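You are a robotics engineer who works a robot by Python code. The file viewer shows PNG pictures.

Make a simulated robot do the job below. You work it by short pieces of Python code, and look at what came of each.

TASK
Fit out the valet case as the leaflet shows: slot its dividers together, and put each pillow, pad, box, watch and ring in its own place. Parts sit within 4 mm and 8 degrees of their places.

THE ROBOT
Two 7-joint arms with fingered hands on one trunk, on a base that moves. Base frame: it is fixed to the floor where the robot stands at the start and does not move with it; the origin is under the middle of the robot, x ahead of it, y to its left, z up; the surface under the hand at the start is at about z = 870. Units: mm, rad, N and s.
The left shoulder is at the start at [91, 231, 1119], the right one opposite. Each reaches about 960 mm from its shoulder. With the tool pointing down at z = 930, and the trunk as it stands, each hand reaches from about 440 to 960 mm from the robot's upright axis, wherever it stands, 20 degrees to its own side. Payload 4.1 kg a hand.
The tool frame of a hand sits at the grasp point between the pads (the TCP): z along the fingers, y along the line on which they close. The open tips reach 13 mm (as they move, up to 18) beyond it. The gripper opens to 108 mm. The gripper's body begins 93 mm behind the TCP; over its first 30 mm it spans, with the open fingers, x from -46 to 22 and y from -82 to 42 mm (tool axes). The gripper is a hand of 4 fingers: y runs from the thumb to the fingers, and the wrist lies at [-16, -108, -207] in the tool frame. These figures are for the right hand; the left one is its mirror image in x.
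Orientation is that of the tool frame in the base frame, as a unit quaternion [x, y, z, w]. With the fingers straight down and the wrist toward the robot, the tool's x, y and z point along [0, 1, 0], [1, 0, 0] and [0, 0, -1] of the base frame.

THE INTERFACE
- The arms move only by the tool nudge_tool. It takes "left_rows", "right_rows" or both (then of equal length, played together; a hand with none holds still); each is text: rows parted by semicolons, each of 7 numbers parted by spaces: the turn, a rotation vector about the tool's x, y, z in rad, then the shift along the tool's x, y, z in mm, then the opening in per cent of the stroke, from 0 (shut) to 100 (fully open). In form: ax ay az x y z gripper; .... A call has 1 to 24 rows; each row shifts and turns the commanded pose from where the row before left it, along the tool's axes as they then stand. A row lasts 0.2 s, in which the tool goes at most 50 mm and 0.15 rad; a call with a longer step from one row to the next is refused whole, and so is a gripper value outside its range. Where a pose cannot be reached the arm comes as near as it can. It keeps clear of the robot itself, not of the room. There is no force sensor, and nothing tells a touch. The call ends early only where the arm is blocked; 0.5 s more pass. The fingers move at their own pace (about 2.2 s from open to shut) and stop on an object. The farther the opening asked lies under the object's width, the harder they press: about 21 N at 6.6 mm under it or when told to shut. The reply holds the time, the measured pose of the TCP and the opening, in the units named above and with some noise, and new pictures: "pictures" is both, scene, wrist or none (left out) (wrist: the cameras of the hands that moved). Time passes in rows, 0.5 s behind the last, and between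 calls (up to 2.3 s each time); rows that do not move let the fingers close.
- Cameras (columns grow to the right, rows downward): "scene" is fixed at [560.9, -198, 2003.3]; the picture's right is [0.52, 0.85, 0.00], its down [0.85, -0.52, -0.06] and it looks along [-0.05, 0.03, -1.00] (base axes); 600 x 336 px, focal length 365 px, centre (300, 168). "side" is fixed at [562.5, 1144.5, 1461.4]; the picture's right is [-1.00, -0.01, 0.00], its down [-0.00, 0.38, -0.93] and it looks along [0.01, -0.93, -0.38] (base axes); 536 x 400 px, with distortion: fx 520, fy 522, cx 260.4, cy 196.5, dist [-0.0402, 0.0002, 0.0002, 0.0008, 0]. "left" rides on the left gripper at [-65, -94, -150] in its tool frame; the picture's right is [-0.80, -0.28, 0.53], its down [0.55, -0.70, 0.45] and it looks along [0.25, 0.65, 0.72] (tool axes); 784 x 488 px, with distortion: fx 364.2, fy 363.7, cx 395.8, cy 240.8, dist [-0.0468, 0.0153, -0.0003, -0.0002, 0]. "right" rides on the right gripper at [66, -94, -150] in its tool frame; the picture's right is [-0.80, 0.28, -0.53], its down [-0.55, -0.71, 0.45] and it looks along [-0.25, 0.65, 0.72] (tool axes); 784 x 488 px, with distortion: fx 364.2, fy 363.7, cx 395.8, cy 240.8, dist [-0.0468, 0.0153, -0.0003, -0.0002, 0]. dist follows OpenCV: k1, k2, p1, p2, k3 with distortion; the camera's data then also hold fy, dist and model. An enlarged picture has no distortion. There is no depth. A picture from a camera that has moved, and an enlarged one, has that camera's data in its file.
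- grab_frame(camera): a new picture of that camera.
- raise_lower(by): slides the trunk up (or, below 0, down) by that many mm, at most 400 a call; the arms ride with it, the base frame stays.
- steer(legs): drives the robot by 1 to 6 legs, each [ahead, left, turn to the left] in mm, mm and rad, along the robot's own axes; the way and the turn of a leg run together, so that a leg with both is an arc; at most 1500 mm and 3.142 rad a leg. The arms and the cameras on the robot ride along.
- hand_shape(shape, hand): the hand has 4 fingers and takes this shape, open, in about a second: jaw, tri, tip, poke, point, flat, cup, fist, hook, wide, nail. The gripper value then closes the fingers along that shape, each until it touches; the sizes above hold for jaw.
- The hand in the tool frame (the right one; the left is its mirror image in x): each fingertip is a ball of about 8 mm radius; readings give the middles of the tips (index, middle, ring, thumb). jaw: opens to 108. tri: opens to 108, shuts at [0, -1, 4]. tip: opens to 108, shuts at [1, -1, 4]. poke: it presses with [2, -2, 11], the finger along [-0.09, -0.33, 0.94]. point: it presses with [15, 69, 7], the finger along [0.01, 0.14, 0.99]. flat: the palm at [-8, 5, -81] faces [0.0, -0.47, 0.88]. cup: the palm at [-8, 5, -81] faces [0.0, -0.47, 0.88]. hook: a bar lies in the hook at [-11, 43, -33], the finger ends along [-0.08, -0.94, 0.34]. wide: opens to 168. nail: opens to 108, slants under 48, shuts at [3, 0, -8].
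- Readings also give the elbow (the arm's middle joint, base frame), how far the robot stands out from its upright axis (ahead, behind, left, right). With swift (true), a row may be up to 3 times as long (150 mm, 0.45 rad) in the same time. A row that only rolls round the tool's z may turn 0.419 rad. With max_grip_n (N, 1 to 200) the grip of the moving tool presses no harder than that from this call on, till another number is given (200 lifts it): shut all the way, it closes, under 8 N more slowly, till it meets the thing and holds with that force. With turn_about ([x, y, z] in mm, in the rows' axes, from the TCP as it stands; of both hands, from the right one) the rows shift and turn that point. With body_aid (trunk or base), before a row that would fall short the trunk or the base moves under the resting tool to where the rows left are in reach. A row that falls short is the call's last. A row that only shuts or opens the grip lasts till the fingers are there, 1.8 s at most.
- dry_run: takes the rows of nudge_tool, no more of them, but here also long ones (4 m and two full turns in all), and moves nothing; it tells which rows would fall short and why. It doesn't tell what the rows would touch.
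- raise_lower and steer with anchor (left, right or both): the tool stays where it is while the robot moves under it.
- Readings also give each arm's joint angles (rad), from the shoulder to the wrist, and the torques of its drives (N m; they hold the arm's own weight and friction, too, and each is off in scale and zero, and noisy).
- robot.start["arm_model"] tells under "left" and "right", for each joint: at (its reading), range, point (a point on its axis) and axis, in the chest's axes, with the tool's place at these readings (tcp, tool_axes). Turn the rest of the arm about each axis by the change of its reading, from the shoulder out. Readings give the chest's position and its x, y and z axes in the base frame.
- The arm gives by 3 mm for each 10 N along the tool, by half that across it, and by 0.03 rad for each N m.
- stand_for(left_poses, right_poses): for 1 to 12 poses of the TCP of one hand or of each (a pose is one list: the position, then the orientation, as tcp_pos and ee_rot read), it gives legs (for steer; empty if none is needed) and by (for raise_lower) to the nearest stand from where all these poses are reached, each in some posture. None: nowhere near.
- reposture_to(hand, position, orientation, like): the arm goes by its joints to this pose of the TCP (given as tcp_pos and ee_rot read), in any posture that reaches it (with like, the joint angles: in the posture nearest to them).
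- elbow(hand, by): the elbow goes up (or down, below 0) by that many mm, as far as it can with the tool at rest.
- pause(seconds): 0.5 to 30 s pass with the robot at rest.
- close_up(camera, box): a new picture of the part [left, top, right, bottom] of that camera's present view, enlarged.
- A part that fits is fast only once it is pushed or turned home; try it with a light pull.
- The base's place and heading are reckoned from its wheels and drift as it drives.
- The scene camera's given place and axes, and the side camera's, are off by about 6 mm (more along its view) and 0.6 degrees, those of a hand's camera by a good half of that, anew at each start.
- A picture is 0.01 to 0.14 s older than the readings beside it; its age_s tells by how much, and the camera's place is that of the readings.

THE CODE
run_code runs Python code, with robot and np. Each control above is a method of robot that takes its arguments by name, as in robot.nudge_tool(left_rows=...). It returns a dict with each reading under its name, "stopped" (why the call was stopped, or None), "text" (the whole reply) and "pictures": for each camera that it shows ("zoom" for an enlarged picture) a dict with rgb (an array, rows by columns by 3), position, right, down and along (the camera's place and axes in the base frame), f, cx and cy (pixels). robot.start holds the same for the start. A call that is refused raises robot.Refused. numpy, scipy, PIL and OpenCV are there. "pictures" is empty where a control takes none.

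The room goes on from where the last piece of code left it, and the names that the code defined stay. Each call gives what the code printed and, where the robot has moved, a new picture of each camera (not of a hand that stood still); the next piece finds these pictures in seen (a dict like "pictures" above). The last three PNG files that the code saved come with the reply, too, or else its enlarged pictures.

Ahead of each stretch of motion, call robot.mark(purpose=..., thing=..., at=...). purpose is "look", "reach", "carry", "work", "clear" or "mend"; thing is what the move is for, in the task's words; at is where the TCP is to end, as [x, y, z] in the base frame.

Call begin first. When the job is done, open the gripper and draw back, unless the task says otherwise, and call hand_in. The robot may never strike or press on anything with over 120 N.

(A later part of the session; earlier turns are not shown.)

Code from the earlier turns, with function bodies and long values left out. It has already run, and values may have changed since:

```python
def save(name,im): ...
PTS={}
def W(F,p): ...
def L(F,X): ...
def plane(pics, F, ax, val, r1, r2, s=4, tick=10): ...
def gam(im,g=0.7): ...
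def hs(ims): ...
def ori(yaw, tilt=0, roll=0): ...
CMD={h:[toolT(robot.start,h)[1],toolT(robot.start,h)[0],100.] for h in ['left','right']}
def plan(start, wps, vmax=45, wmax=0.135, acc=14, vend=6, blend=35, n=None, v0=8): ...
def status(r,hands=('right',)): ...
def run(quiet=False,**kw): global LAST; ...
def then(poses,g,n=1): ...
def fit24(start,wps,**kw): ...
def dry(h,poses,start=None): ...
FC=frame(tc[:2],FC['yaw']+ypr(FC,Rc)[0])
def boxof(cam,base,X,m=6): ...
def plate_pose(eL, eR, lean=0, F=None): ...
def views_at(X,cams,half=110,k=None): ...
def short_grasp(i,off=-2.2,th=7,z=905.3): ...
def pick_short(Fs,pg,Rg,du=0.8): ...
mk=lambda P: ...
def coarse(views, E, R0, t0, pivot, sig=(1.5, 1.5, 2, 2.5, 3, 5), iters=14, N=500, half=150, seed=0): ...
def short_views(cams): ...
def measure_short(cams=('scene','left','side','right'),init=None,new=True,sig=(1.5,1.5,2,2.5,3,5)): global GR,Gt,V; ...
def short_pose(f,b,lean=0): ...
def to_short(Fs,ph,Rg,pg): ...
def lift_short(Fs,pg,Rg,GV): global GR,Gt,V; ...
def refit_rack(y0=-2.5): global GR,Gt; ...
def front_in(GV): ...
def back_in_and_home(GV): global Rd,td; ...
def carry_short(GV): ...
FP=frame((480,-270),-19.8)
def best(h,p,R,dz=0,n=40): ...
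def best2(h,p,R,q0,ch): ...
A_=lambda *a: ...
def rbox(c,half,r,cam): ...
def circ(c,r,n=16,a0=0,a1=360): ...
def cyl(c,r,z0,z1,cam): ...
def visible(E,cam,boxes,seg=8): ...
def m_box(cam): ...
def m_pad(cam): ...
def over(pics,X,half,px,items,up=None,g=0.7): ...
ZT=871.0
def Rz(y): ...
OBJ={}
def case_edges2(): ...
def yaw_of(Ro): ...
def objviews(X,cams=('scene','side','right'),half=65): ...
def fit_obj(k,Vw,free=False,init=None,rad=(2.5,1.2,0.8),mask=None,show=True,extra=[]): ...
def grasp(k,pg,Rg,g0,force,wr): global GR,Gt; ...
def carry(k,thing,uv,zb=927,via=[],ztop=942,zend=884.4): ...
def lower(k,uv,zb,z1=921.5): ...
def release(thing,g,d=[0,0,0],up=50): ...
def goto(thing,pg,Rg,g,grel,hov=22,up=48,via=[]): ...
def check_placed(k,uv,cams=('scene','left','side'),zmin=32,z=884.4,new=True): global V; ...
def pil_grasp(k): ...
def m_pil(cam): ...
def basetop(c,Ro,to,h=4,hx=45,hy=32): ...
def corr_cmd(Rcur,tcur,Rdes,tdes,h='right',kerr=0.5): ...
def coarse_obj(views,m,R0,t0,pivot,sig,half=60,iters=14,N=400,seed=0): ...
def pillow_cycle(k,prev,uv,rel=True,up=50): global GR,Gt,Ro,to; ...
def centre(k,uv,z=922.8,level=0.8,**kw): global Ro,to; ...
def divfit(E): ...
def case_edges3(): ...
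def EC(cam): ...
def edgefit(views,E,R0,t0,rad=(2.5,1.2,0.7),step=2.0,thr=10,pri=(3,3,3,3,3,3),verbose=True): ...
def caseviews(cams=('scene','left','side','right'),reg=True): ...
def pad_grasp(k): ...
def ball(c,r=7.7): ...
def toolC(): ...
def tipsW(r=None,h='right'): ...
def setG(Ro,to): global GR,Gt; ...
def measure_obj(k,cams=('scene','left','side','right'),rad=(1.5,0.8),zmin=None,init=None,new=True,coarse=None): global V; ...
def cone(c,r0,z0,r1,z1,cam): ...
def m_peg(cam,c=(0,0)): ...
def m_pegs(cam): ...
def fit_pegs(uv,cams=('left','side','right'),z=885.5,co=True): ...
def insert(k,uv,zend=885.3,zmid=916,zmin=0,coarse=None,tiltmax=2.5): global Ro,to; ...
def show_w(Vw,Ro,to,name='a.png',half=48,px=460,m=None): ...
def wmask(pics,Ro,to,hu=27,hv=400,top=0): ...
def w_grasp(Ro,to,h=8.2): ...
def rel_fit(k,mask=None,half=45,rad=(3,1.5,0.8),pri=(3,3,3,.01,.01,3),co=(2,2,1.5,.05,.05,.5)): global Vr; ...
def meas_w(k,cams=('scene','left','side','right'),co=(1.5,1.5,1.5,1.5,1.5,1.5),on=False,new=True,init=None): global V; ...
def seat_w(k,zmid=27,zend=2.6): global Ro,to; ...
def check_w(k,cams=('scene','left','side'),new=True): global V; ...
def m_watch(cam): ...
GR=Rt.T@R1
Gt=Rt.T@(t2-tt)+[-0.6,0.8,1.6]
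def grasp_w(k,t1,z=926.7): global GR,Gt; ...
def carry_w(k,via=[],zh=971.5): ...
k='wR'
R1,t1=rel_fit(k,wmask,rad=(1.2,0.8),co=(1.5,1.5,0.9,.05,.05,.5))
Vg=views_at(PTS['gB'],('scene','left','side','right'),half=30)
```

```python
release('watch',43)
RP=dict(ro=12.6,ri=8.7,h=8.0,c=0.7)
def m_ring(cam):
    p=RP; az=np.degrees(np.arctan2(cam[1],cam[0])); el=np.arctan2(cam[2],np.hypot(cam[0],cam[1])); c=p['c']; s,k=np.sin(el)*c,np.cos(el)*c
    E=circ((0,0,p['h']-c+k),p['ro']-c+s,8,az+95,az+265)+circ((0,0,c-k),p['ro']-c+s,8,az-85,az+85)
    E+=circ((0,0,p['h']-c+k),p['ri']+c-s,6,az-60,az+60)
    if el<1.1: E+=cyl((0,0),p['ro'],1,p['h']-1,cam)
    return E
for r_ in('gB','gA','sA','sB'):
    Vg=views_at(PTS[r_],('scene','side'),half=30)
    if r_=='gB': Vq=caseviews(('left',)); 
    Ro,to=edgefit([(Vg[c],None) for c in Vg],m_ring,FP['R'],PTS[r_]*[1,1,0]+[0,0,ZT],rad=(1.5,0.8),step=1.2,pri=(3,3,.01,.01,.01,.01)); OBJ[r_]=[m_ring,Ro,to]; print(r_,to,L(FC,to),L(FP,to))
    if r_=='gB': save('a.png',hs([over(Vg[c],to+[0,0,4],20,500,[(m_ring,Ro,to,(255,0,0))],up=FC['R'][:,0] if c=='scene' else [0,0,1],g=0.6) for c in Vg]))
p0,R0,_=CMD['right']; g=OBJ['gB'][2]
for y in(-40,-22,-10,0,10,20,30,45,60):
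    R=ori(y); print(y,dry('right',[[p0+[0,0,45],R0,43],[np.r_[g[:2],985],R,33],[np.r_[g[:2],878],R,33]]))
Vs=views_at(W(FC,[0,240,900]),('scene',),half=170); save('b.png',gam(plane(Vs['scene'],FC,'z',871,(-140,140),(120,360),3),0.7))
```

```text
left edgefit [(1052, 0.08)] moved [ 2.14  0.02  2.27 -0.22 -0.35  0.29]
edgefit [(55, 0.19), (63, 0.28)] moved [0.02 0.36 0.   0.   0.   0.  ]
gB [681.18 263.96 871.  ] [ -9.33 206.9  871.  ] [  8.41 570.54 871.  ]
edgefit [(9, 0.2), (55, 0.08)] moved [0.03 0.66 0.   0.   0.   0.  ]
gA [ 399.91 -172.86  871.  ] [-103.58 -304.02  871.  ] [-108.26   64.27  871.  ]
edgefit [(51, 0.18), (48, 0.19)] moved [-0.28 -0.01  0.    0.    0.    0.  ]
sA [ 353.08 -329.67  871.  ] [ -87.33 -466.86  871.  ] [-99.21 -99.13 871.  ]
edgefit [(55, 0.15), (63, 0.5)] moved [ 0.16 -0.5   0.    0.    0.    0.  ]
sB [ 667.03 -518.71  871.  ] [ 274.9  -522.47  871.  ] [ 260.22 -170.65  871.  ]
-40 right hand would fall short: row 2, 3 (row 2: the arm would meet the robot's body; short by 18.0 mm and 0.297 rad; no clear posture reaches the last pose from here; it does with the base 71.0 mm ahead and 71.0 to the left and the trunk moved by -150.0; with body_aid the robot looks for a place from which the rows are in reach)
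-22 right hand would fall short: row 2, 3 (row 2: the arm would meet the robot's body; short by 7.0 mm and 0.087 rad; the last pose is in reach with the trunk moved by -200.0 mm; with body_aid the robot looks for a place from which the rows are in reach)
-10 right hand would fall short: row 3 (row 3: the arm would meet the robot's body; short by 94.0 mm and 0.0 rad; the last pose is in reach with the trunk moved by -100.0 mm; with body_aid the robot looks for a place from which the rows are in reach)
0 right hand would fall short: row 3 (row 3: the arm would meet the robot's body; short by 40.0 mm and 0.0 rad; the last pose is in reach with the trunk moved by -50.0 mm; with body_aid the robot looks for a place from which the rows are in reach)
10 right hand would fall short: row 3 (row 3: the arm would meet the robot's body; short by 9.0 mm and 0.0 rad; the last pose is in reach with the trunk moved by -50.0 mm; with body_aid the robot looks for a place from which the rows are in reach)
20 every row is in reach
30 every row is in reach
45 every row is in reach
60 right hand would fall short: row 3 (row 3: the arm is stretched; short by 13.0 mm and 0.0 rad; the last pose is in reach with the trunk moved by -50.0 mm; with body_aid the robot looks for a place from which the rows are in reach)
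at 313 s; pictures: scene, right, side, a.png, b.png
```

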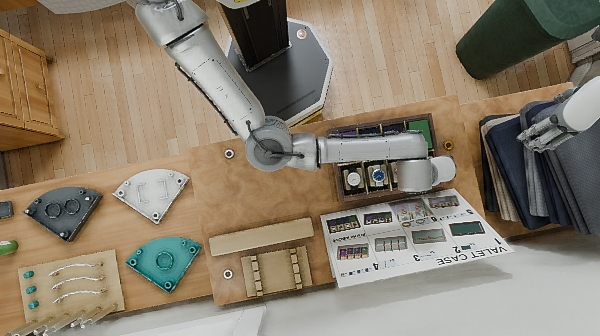

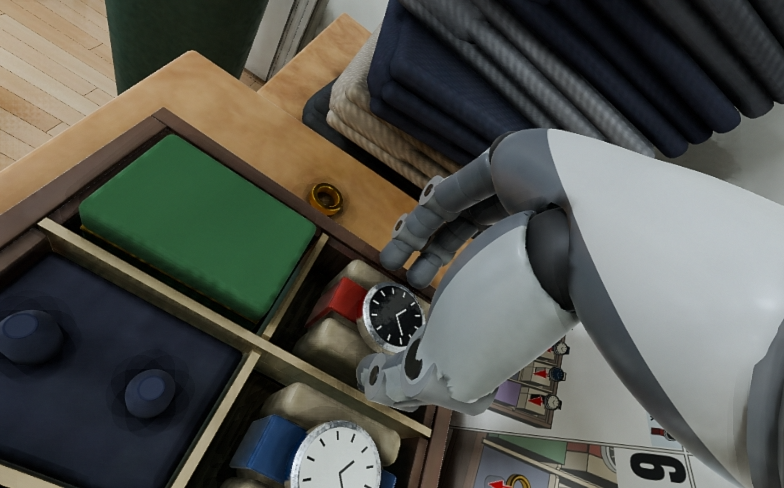

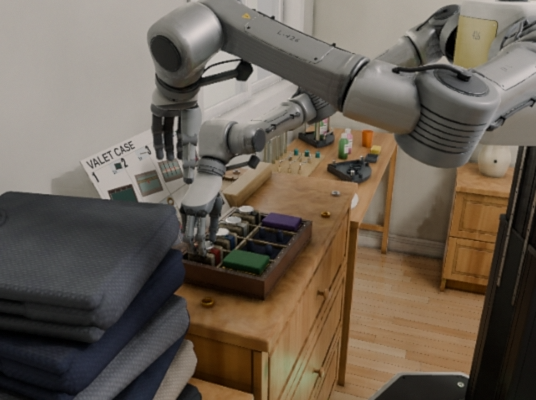

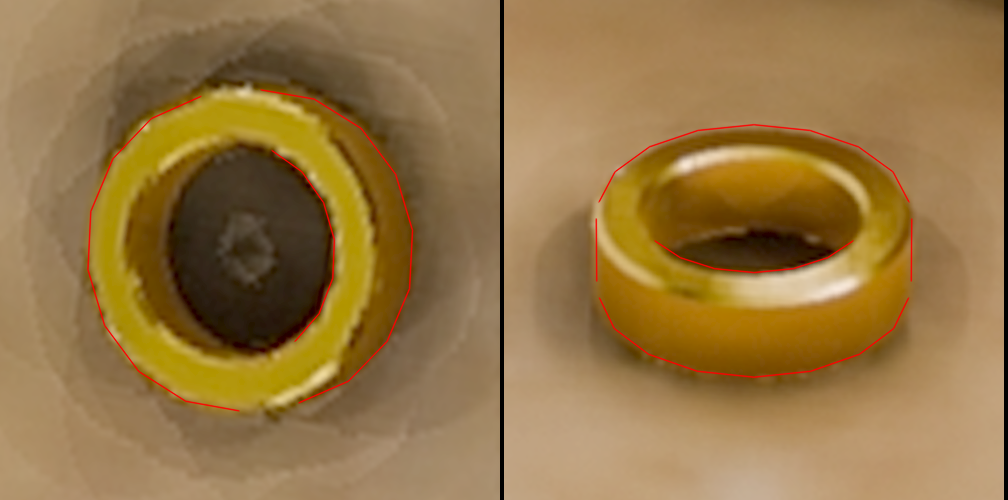

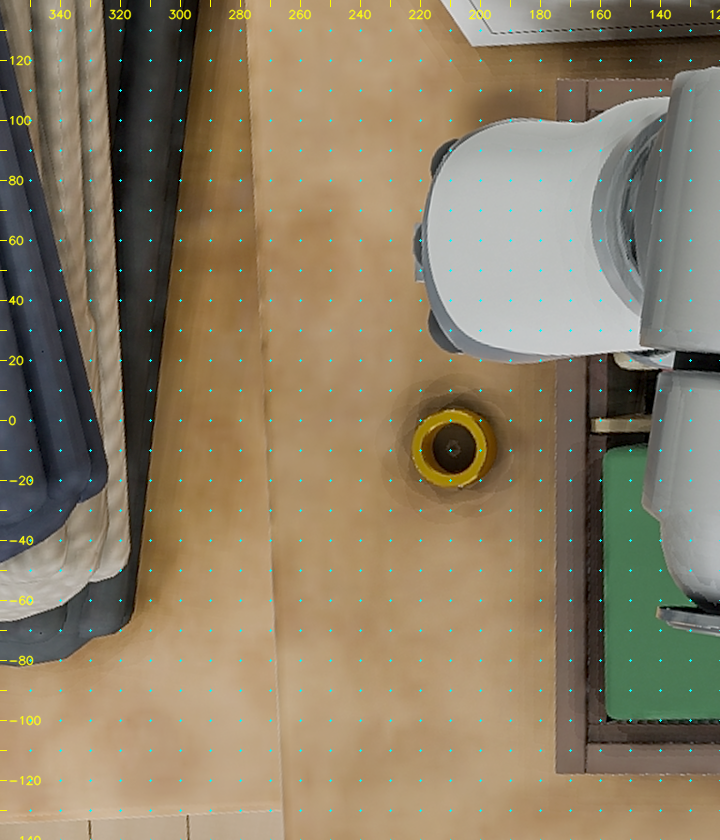

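```python
k='gA'; g=OBJ[k][2]; Rg=ori(68); p0,R0,_=CMD['right']
robot.mark(purpose='reach',thing='ring',at=[g[0]+1,g[1],876])
pa=g+[0,0,72]-Rg@[3,0,0]
pr=fit24(CMD['right'],[(p0+[0,0,40],R0,43,22),(W(FC,[-70,-190,985]),Rg,70,44),(pa,Rg,70,30)],acc=9,vend=3,v0=6,blend=[24,50])
print(len(pr),dry('right',pr+[[g+[0,0,5],Rg,33]])); assert 'every row' in dry('right',pr)
run(right=pr)
LAST=robot.hand_shape(shape='nail',hand='right'); CMD['right'][2]=100; status(LAST)
ph=g+[0,0,26]-Rg@[3,0,0]
run(right=plan(CMD['right'],[(ph,Rg,33,10)],acc=4,vend=2,v0=4,n=8))
DARK=True; check_w('wR')
Vh=views_at(ph,('scene','side','right'),half=60)
save('a.png',hs([over(Vh[c],ph+[0,0,5],55,560,[ball(x) for x in tipsW()]+[(m_ring,*OBJ[k][1:],(255,0,0))],up=FC['R'][:,0] if c=='scene' else [0,0,1],g=0.7) for c in Vh]))
```

```text
17 every row is in reach
right t 317.1 tcp [ 401.5 -174.9  940.6] err [-1.19 -0.92 -2.4 ] rot err deg [ 0.25  0.07 -0.01] w 77.3 stopped None
   tips [[10.5, 45.8, 4.6], [-9.2, 44.3, 4.3], [-27.2, -8.3, -59.9], [-4.4, -45.9, 3.3]] q [0.342, 1.127, -0.991, 2.421, 0.777, -0.855, 0.094] elbow [185.7, -565.8, 1186.1] tau [9.25, 9.01, 7.67, 7.15, -1.02, 0.98, 0.06] chest z 1351.9
right t 318.0 tcp [ 401.7 -175.   940.6] err [-0.99 -1.02 -2.4 ] rot err deg [ 0.22 -0.04 -0.01] w 106.2 stopped None
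   tips [[-0.1, 60.2, 3.7], [-10.5, -3.8, -45.8], [-27.2, -8.3, -59.9], [-6.8, -60.8, 3.0]] q [0.342, 1.127, -0.991, 2.421, 0.775, -0.855, 0.094] elbow [185.7, -565.8, 1186.1] tau [9.48, 9.44, 6.99, 6.34, -0.85, 0.99, 0.14] chest z 1351.9
right t 320.1 tcp [ 401.7 -174.7  896.1] err [-0.99 -0.72 -0.9 ] rot err deg [ 0.22 -0.04 -0.01] w 36.4 stopped None
   tips [[1.2, 24.7, -7.6], [-10.0, -3.8, -51.7], [-27.2, -8.3, -59.9], [-1.6, -27.1, -9.0]] q [0.297, 1.07, -1.028, 2.323, 0.723, -0.801, 0.04] elbow [175.6, -557.8, 1165.4] tau [8.67, 8.79, 6.79, 7.6, -0.94, 1.04, 0.08] chest z 1351.9
case moved? [-0.03 -0.01] [0.]
left edgefit [(1200, 0.07)] moved [ 0.87 -1.3  -0.31 -0.04 -0.32  0.26]
coarse [ 0.46  0.33  1.24 -0.52  0.51 -0.64] 46.0
edgefit [(183, 0.17), (150, 0.12), (154, 0.18)] moved [-0.01 -0.02  0.09  0.05 -0.19 -0.69]
PLACED wR on pillow [0.38 0.23 1.33] case [ 48.5  106.79 932.79] [-0.67 -0.46  0.42]
at 320 s; pictures: scene, right, side, b.png, a.png
```

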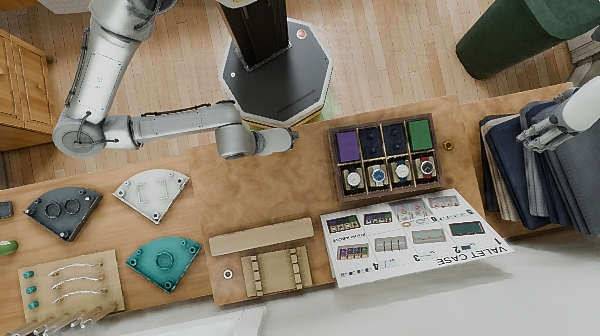

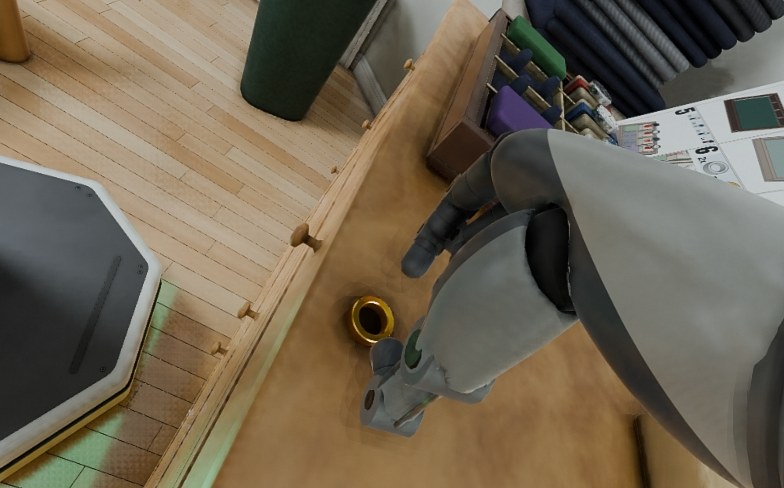

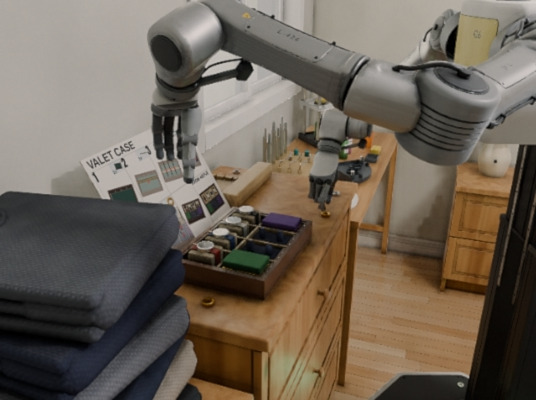

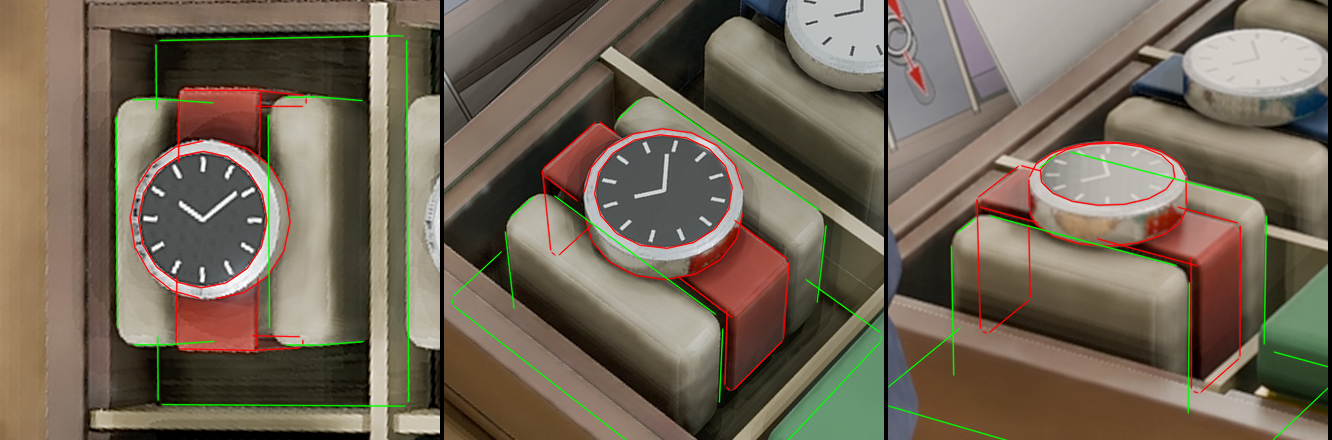

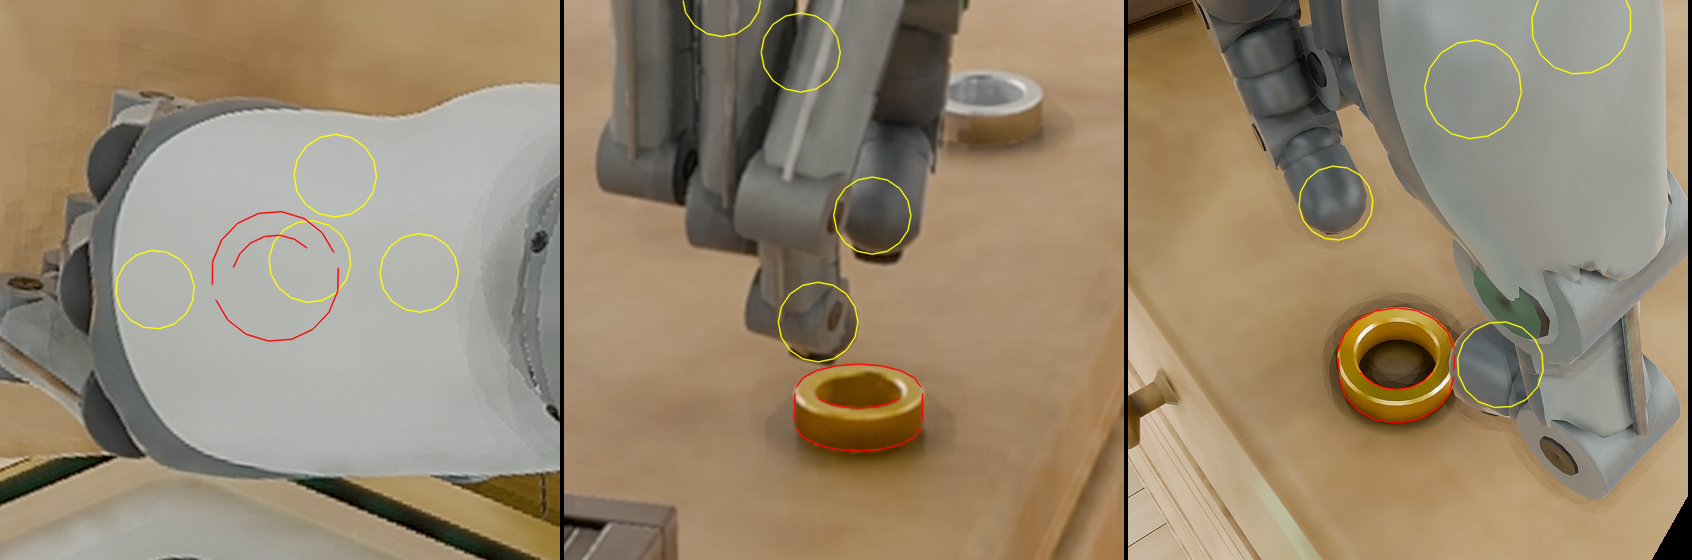

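```python
T=tipsW(); R1,t1=rel_fit(k,None,half=25,rad=(1.2,0.7),pri=(3,3,1,.01,.01,.01),co=(1.5,1.5,.7,.01,.01,.01))
Vh=views_at(ph,('side','right','left'),half=60,k=6)
save('a.png',hs([over(Vh['side'],(T[0]+T[3])/2,24,700,[],up=[0,0,1],g=0.55),over(Vh['right'],T[3]+[0,-8,0],26,700,[],up=[0,0,1],g=0.6)]))
save('c.png',hs([over(Vh['left'],(T[0]+T[3])/2+[0,0,8],38,700,[ball(T[0]),ball(T[3])],up=[0,0,1],g=0.55),over(Vh['right'],T[0],20,700,[],up=[0,0,1],g=0.5)]))
print(T)
```

```text
coarse [-0.05 -0.23  0.63  0.01  0.   -0.  ] 5.1
edgefit [(62, 0.05)] moved [-0.31 -0.21  0.57  0.    0.    0.  ]
shift [-0.26 -0.53  1.2 ] [-0.    0.01  0.  ] in tool [ 3.06 -0.47 23.51] arm err (tool) [ 0.19 -0.11  1.28]
[[ 410.55 -150.65  903.37]
 [ 410.29 -181.35  947.41]
 [ 424.56 -191.95  955.61]
 [ 393.86 -199.77  904.66]]
at 320 s; pictures: a.png, c.png
```

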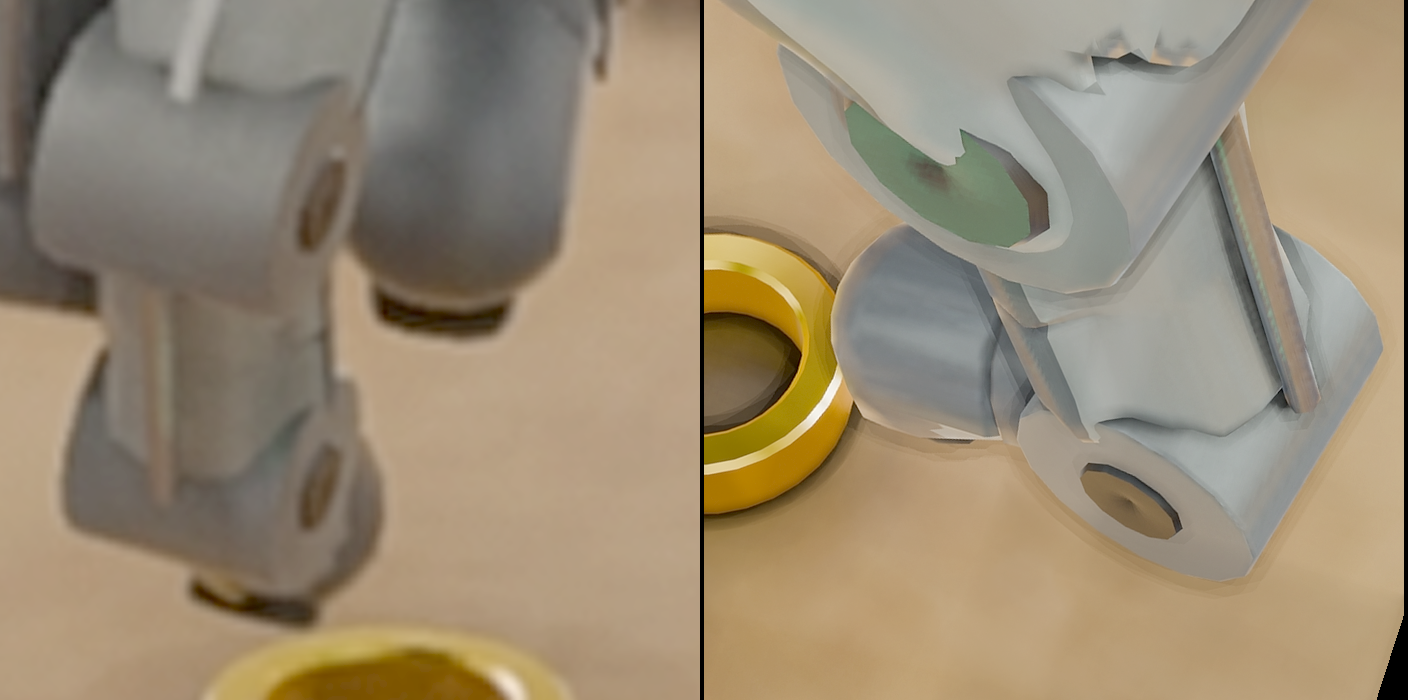

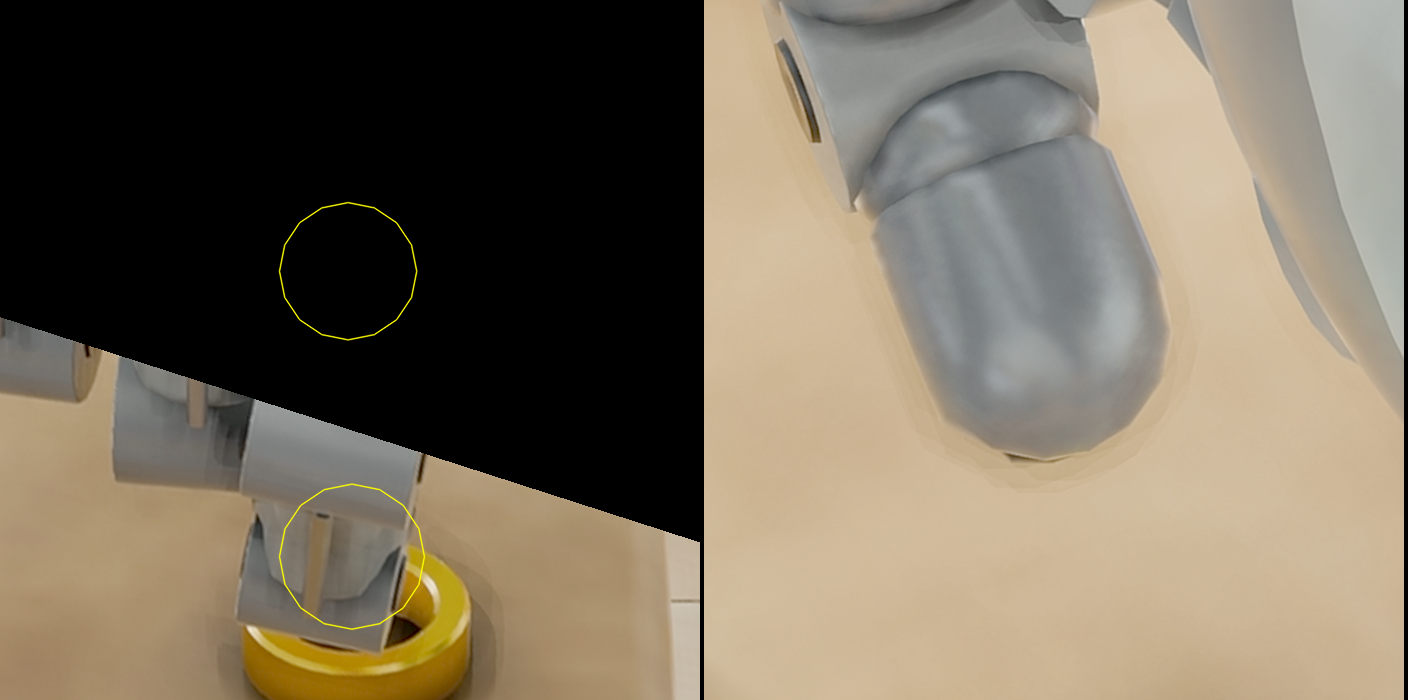

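```python
p0,R0,_=CMD['right']; pg=p0+R0@A_(1.7,0.7,0); pg[2]=872.9
r=run(right=then(plan(CMD['right'],[(pg,R0,33,9)],acc=4,vend=1.5,v0=4),0),max_grip_n=5)
def ring_look(k,X,cams=('side','right'),half=26,px=700,fit=None):
    Vh=views_at(X,cams,half=35,k=6); T=tipsW()
    save('a.png',hs([over(Vh[c],X+[0,0,5],half,px,[ball(T[0]),ball(T[3])]+([(m_ring,*fit,(255,0,0))] if fit else []),up=[0,0,1],g=0.6) for c in Vh])); return Vh
R1,t1=rel_fit(k,None,half=25,rad=(1.2,0.7),pri=(3,3,1,.01,.01,.01),co=(1.5,1.5,.7,.01,.01,.01)); print((tipsW()-t1)[[0,3]]@R0)
Vh=ring_look(k,t1,fit=(R1,t1))
```

```text
right t 322.8 tcp [ 400.3 -173.8  872.1] err [-1.08 -1.11 -0.8 ] rot err deg [ 0.22 -0.04 -0.01] w 20.2 stopped None
   tips [[1.4, 17.9, -7.6], [-8.8, -4.0, -57.2], [-26.9, -7.2, -64.8], [0.0, -18.9, -8.9]] q [0.276, 1.037, -1.047, 2.267, 0.698, -0.771, 0.014] elbow [176.2, -548.8, 1148.2] tau [9.02, 9.31, 6.25, 7.4, -0.76, 0.92, 0.02] chest z 1352.0
coarse [-0.34  1.13  0.13  0.   -0.01 -0.  ] 3.3
edgefit [(49, 0.06)] moved [-0.51 -0.59  0.99  0.    0.    0.  ]
shift [-0.61  0.4   1.11] [-0.    0.   -0.01] in tool [1.79 0.38 0.18] arm err (tool) [ 0.13 -0.71  0.61]
[[ -0.39  17.48  -7.86]
 [ -1.83 -19.32  -8.99]]
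at 323 s; pictures: scene, right, side, a.png
```

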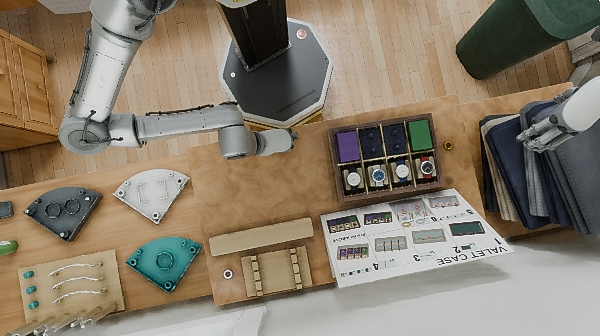

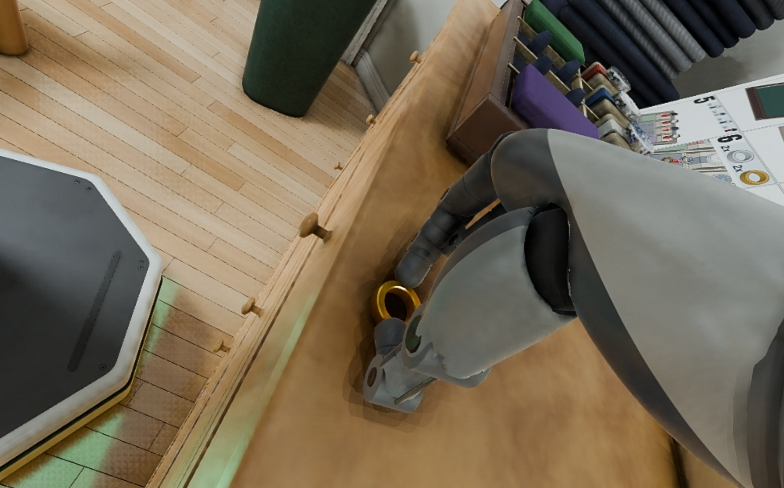

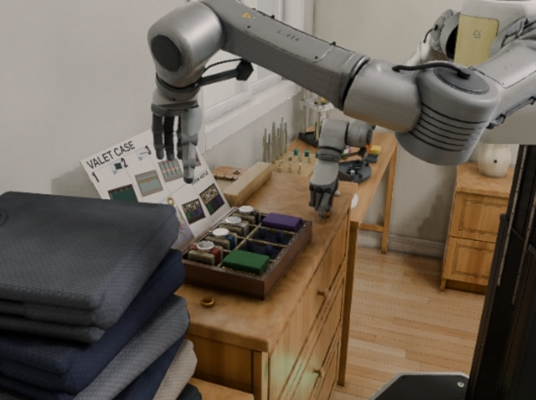

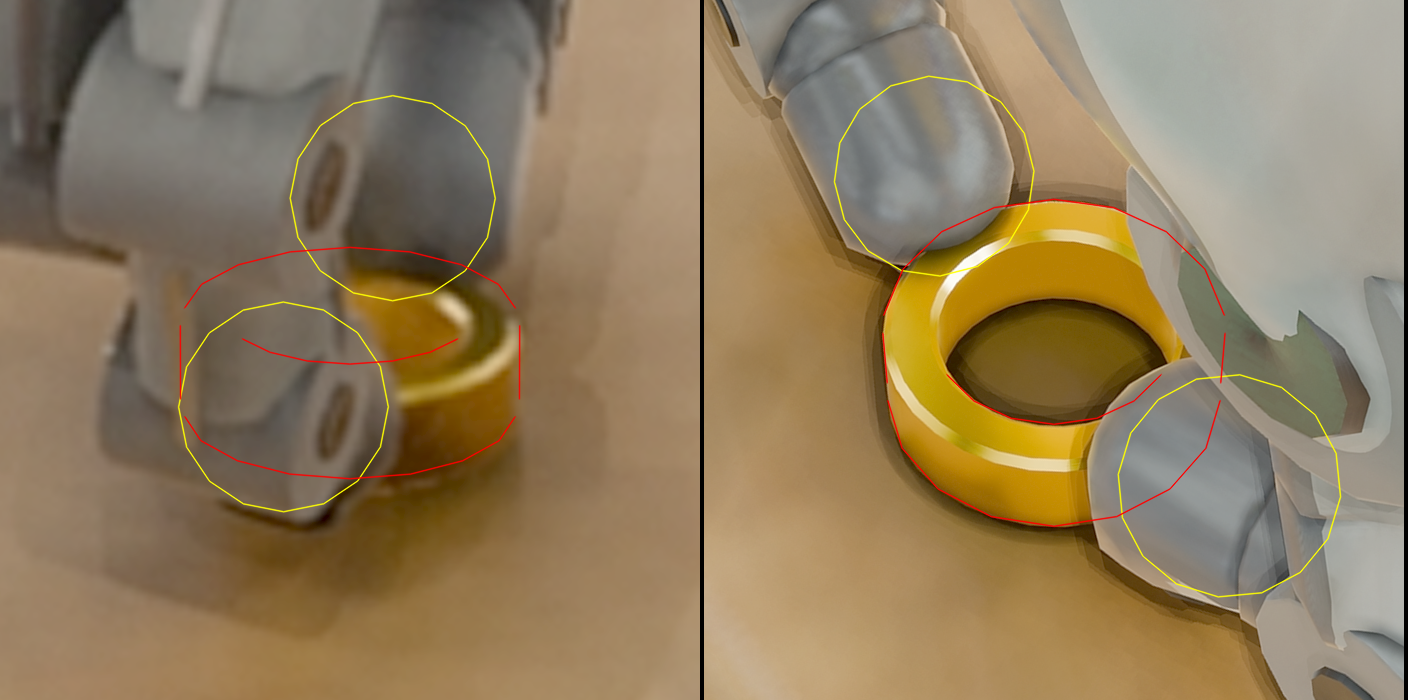

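```python
PEG={}
for nm,pd,s in(('LB','pad1',1),('LF','pad1',-1),('RB','pad2',1),('RF','pad2',-1)): PEG[nm]=OBJ[pd][2]+OBJ[pd][1]@A_(22*s,0,0); print(nm,L(FC,PEG[nm]))
RT={'gA':'RB','gB':'LF','sA':'RF','sB':'LB'}
setG(R1,t1); p0,R0,_=CMD['right']
robot.mark(purpose='carry',thing='ring',at=[*PEG['RB'][:2],922])
run(right=[[p0+[0,0,z],R0,0] for z in(3,9,16)])
def ring_in_hand(k,cams=('right',),show=('side','right')):
    Rt,tt=toolC(); Ro,to=Rt@GR,tt+Rt@Gt; Vh=views_at(to,show,half=35,k=6)
    Ro,to=coarse_obj([(Vh[c],None) for c in cams],m_ring,Ro,to,(0,0,5),(1,1,1,4,4,.01),half=25)
    Ro,to=edgefit([(Vh[c],None) for c in cams],m_ring,Ro,to,rad=(1,0.6),step=1.0,pri=(3,3,1,10,10,.01)); T=tipsW()
    print('in tool',Rt.T@(to-tt),'axis in tool',np.degrees(Rt.T@Ro[:,2])[:2],'tips',(T-to)[[0,3]]@Rt)
    save('a.png',hs([over(Vh[c],to+[0,0,5],26,700,[(m_ring,Ro,to,(255,0,0))],up=[0,0,1],g=0.6) for c in Vh])); return Ro,to
Ro,to=ring_in_hand(k)
```

```text
LB [-26.2   34.39 884.62]
LF [-70.2   33.96 884.61]
RB [-25.15 -36.9  884.41]
RF [-69.15 -37.04 884.43]
right t 323.8 tcp [ 400.9 -173.2  887.6] err [-0.48 -0.51 -1.3 ] rot err deg [ 0.22 -0.04 -0.01] w 18.5 stopped None
   tips [[1.6, 16.6, -8.5], [-9.4, -2.7, -61.0], [-26.9, -5.4, -69.8], [1.8, -17.7, -7.2]] q [0.288, 1.058, -1.035, 2.307, 0.709, -0.794, 0.035] elbow [174.9, -555.7, 1159.6] tau [9.44, 9.15, 7.25, 7.53, -0.88, 1.03, -0.03] chest z 1351.9
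coarse [-0.64 -1.09 -0.77  6.3  -2.45  0.  ] 3.0
edgefit [(69, 0.1)] moved [-0.09 -0.09  0.16  5.7   3.    0.  ]
in tool [ 2.25 -0.29  0.75] axis in tool [-0.47 -8.5 ] tips [[ -0.65  16.89  -9.25]
 [ -0.45 -17.41  -7.95]]
at 324 s; pictures: scene, right, side, a.png
```

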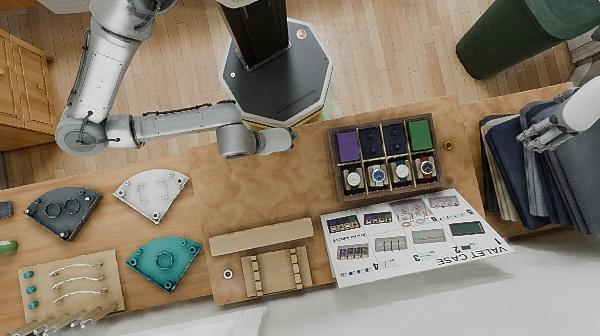

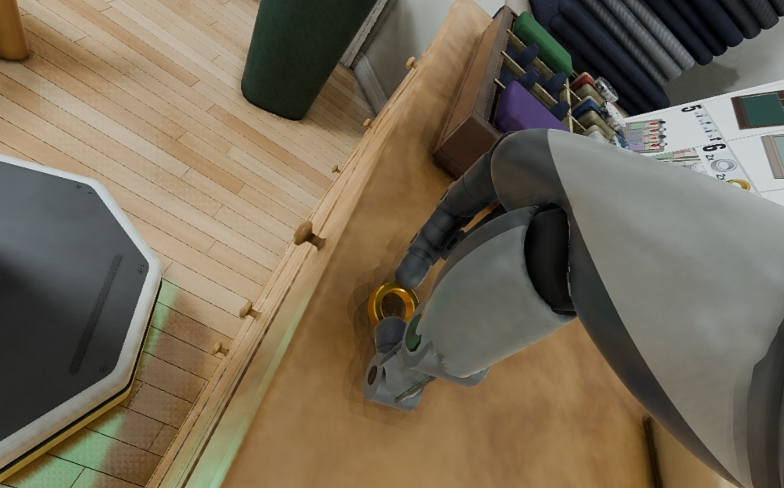

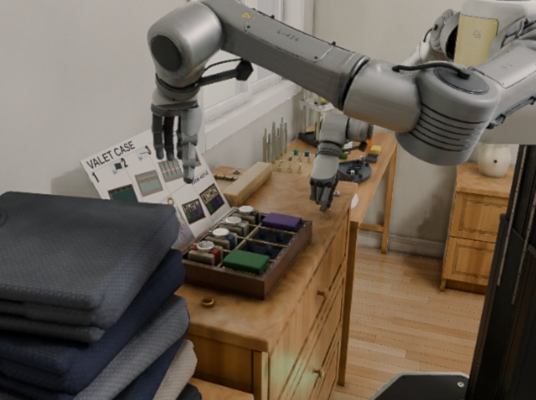

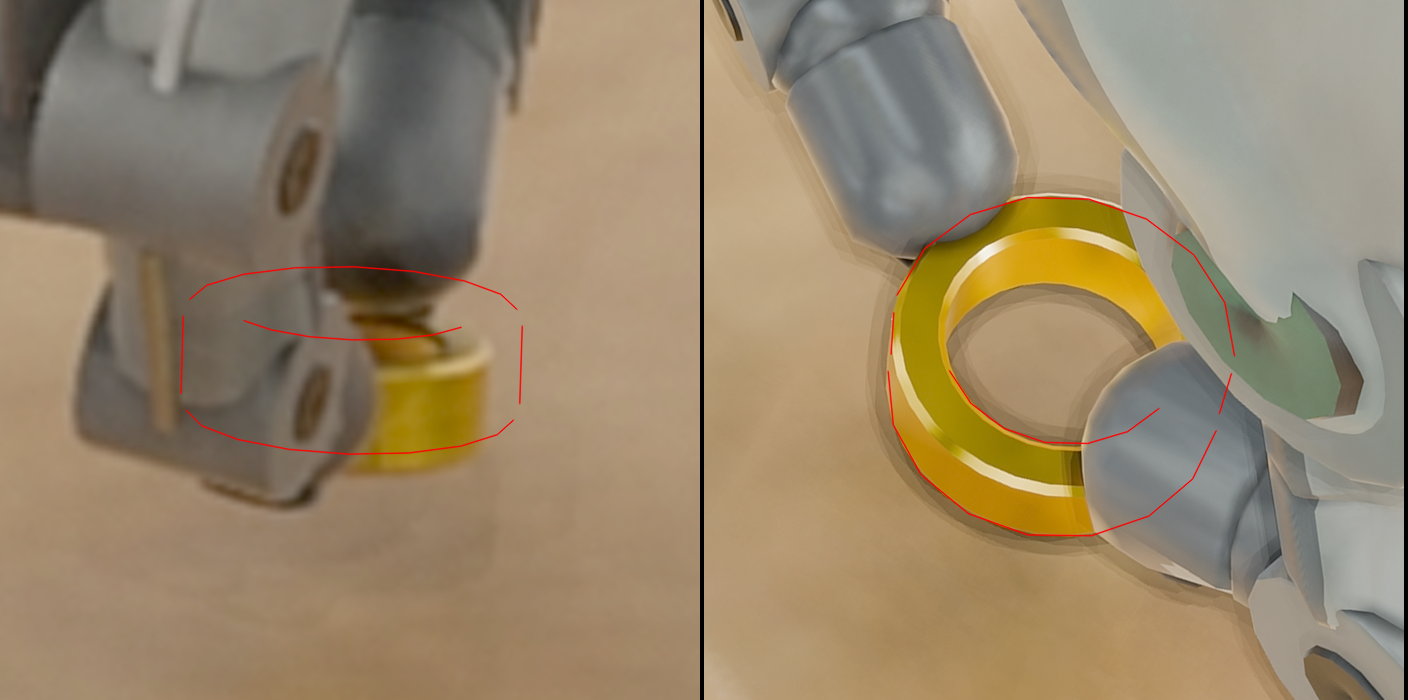

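```python
setG(Ro,to)
LAST=robot.pause(seconds=1.0); status(LAST)
Ro,to=ring_in_hand(k)
Vh=views_at(to,('side','right'),half=35,k=6)
save('c.png',hs([over(Vh[c],to+[0,0,5],18,800,[],up=[0,0,1],g=0.55) for c in Vh]))
```

```text
right t 324.8 tcp [ 400.8 -173.3  887.3] err [-0.58 -0.61 -1.6 ] rot err deg [ 0.22 -0.04 -0.01] w 18.5 stopped None
   tips [[1.6, 16.6, -8.5], [-9.4, -2.7, -61.0], [-26.9, -5.4, -69.8], [1.8, -17.7, -7.2]] q [0.288, 1.058, -1.035, 2.307, 0.71, -0.794, 0.035] elbow [174.9, -555.7, 1159.6] tau [8.66, 8.59, 6.5, 7.99, -0.78, 1.06, -0.05] chest z 1351.9
coarse [-0.28 -0.12  0.38 -0.41 -1.2   0.  ] 3.4
edgefit [(71, 0.09)] moved [-0.06 -0.28  0.19 -0.96  1.54  0.  ]
in tool [ 2.37 -0.79  0.2 ] axis in tool [ 0.14 -7.31] tips [[ -0.77  17.39  -8.7 ]
 [ -0.57 -16.91  -7.4 ]]
at 325 s; pictures: scene, side, a.png, c.png
```

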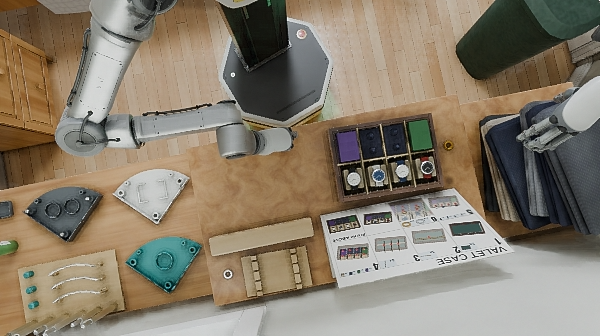

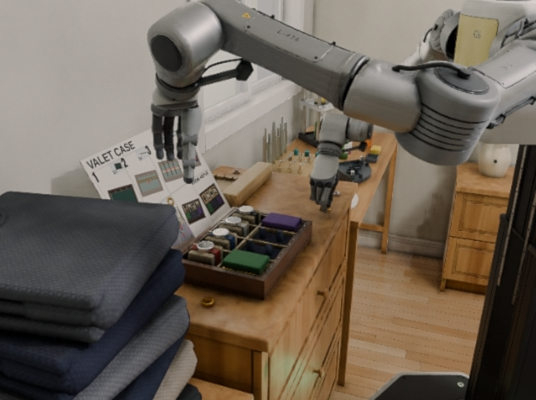

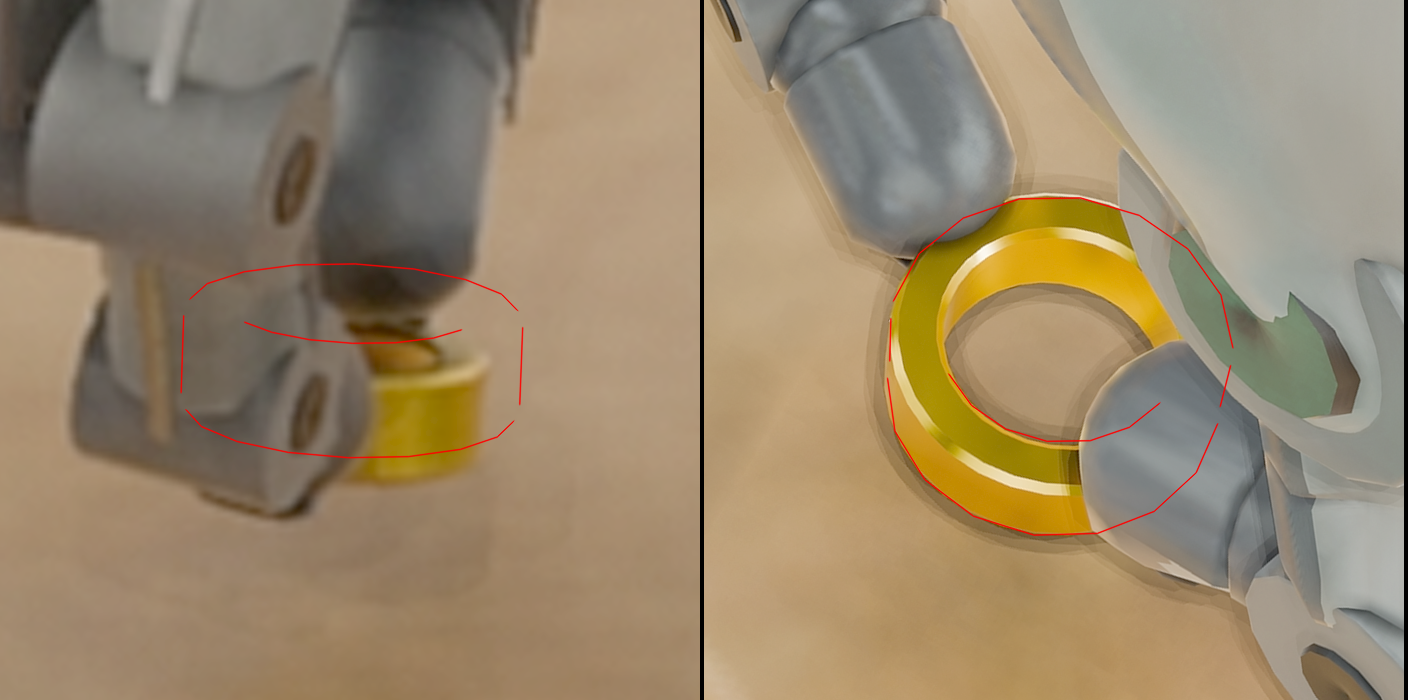

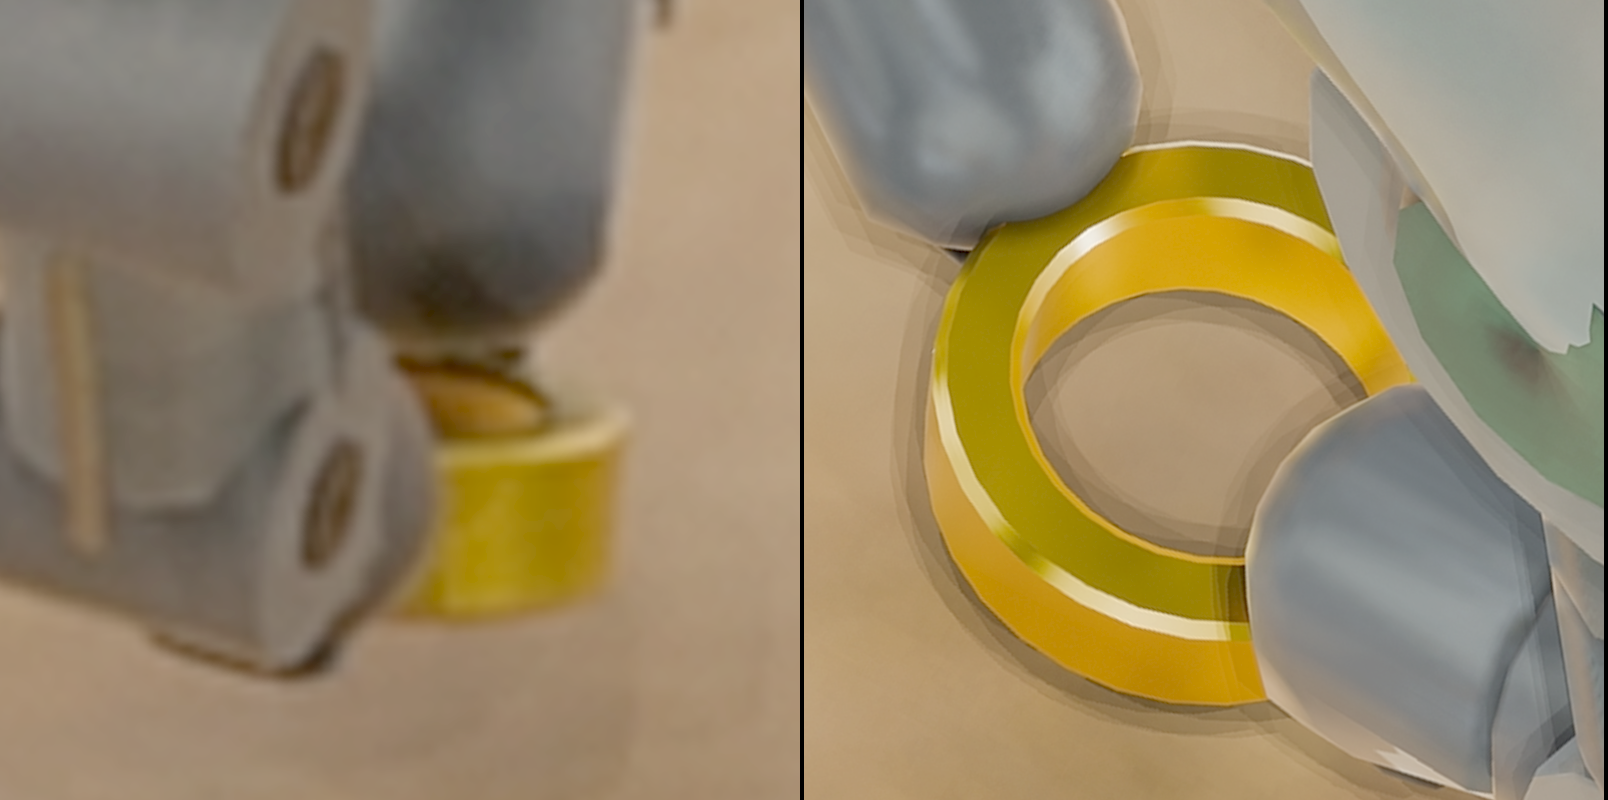

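```python
def m_ring(cam):
    p=RP; az=np.degrees(np.arctan2(cam[1],cam[0])); el=np.arctan2(cam[2],np.hypot(cam[0],cam[1])); c=p['c']; s,k=np.sin(el)*c,np.cos(el)*c
    E=circ((0,0,p['h']-c+k),p['ro']-c+s,10,az+95,az+265)+circ((0,0,c-k),p['ro']-c+s,10,az-85,az+85)
    q=(p['h']-2*c+2*k)/np.tan(el)/(2*(p['ri']+c-s)); a=np.degrees(np.arccos(min(q,1)))-6 if q<0.95 else 0
    E+=circ((0,0,p['h']-c+k),p['ri']+c-s,7,az-max(a,50),az+max(a,50))
    if a>15: E+=circ((0,0,c-k),p['ri']+c-s,7,az+180-a,az+180+a)
    if el<1.1: E+=cyl((0,0),p['ro'],1,p['h']-1,cam)
    return E
for r_ in RT: OBJ[r_][0]=m_ring
def tipmask(pics,Ro,to):
    T=tipsW(); Rt,tt=toolC(); cam=pics[0]['position']; B=[]
    for c,sg in((T[0],1),(T[3],-1)):
        for s in np.linspace(0,1,5): B.append((c+Rt@A_(0,sg*20*s,-11*s),8.3))
        for s in np.linspace(0.3,1,4): B.append((c+Rt@A_(0,sg*(20+(8 if sg>0 else -6)*s),-11-32*s),10 if sg>0 else 13))
    def f(P):
        X=P@Ro.T+to; d=cam-X; d/=np.linalg.norm(d,axis=1)[:,None]; ok=np.ones(len(P),bool)
        for c,r in B:
            w=c-X; s=np.maximum((w*d).sum(1),0); ok&=np.linalg.norm(w-s[:,None]*d,axis=1)>r
        return ok
    return f
def fit_ring(Vh,Ro,to,cams,co=(1,1,1,4,4,.01),zp=3):
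    vw=[(Vh[c],tipmask(Vh[c],Ro,to)) for c in cams]
    if co: Ro,to=coarse_obj(vw,m_ring,Ro,to,(0,0,5),co,half=25)
    return edgefit(vw,m_ring,Ro,to,rad=(1,0.6,0.4),step=1.0,pri=(3,3,zp,25,25,.01))
Ro,to=fit_ring(Vh,Ro,to,('right',)); Rt,tt=toolC()
print('in tool',Rt.T@(to-tt),'axis in tool',np.degrees(Rt.T@Ro[:,2])[:2])
save('a.png',hs([over(Vh[c],to+[0,0,5],20,700,[(m_ring,Ro,to,(255,0,0))],up=[0,0,1],g=0.6) for c in Vh]))
```

```text
coarse [-0.03  0.22 -0.22  3.73 -0.73  0.  ] 5.0
edgefit [(66, 0.03)] moved [-0.    0.04  0.1   1.18  1.89  0.  ]
in tool [ 2.38 -0.18  0.24] axis in tool [ -0.48 -11.23]
at 325 s; pictures: a.png
```

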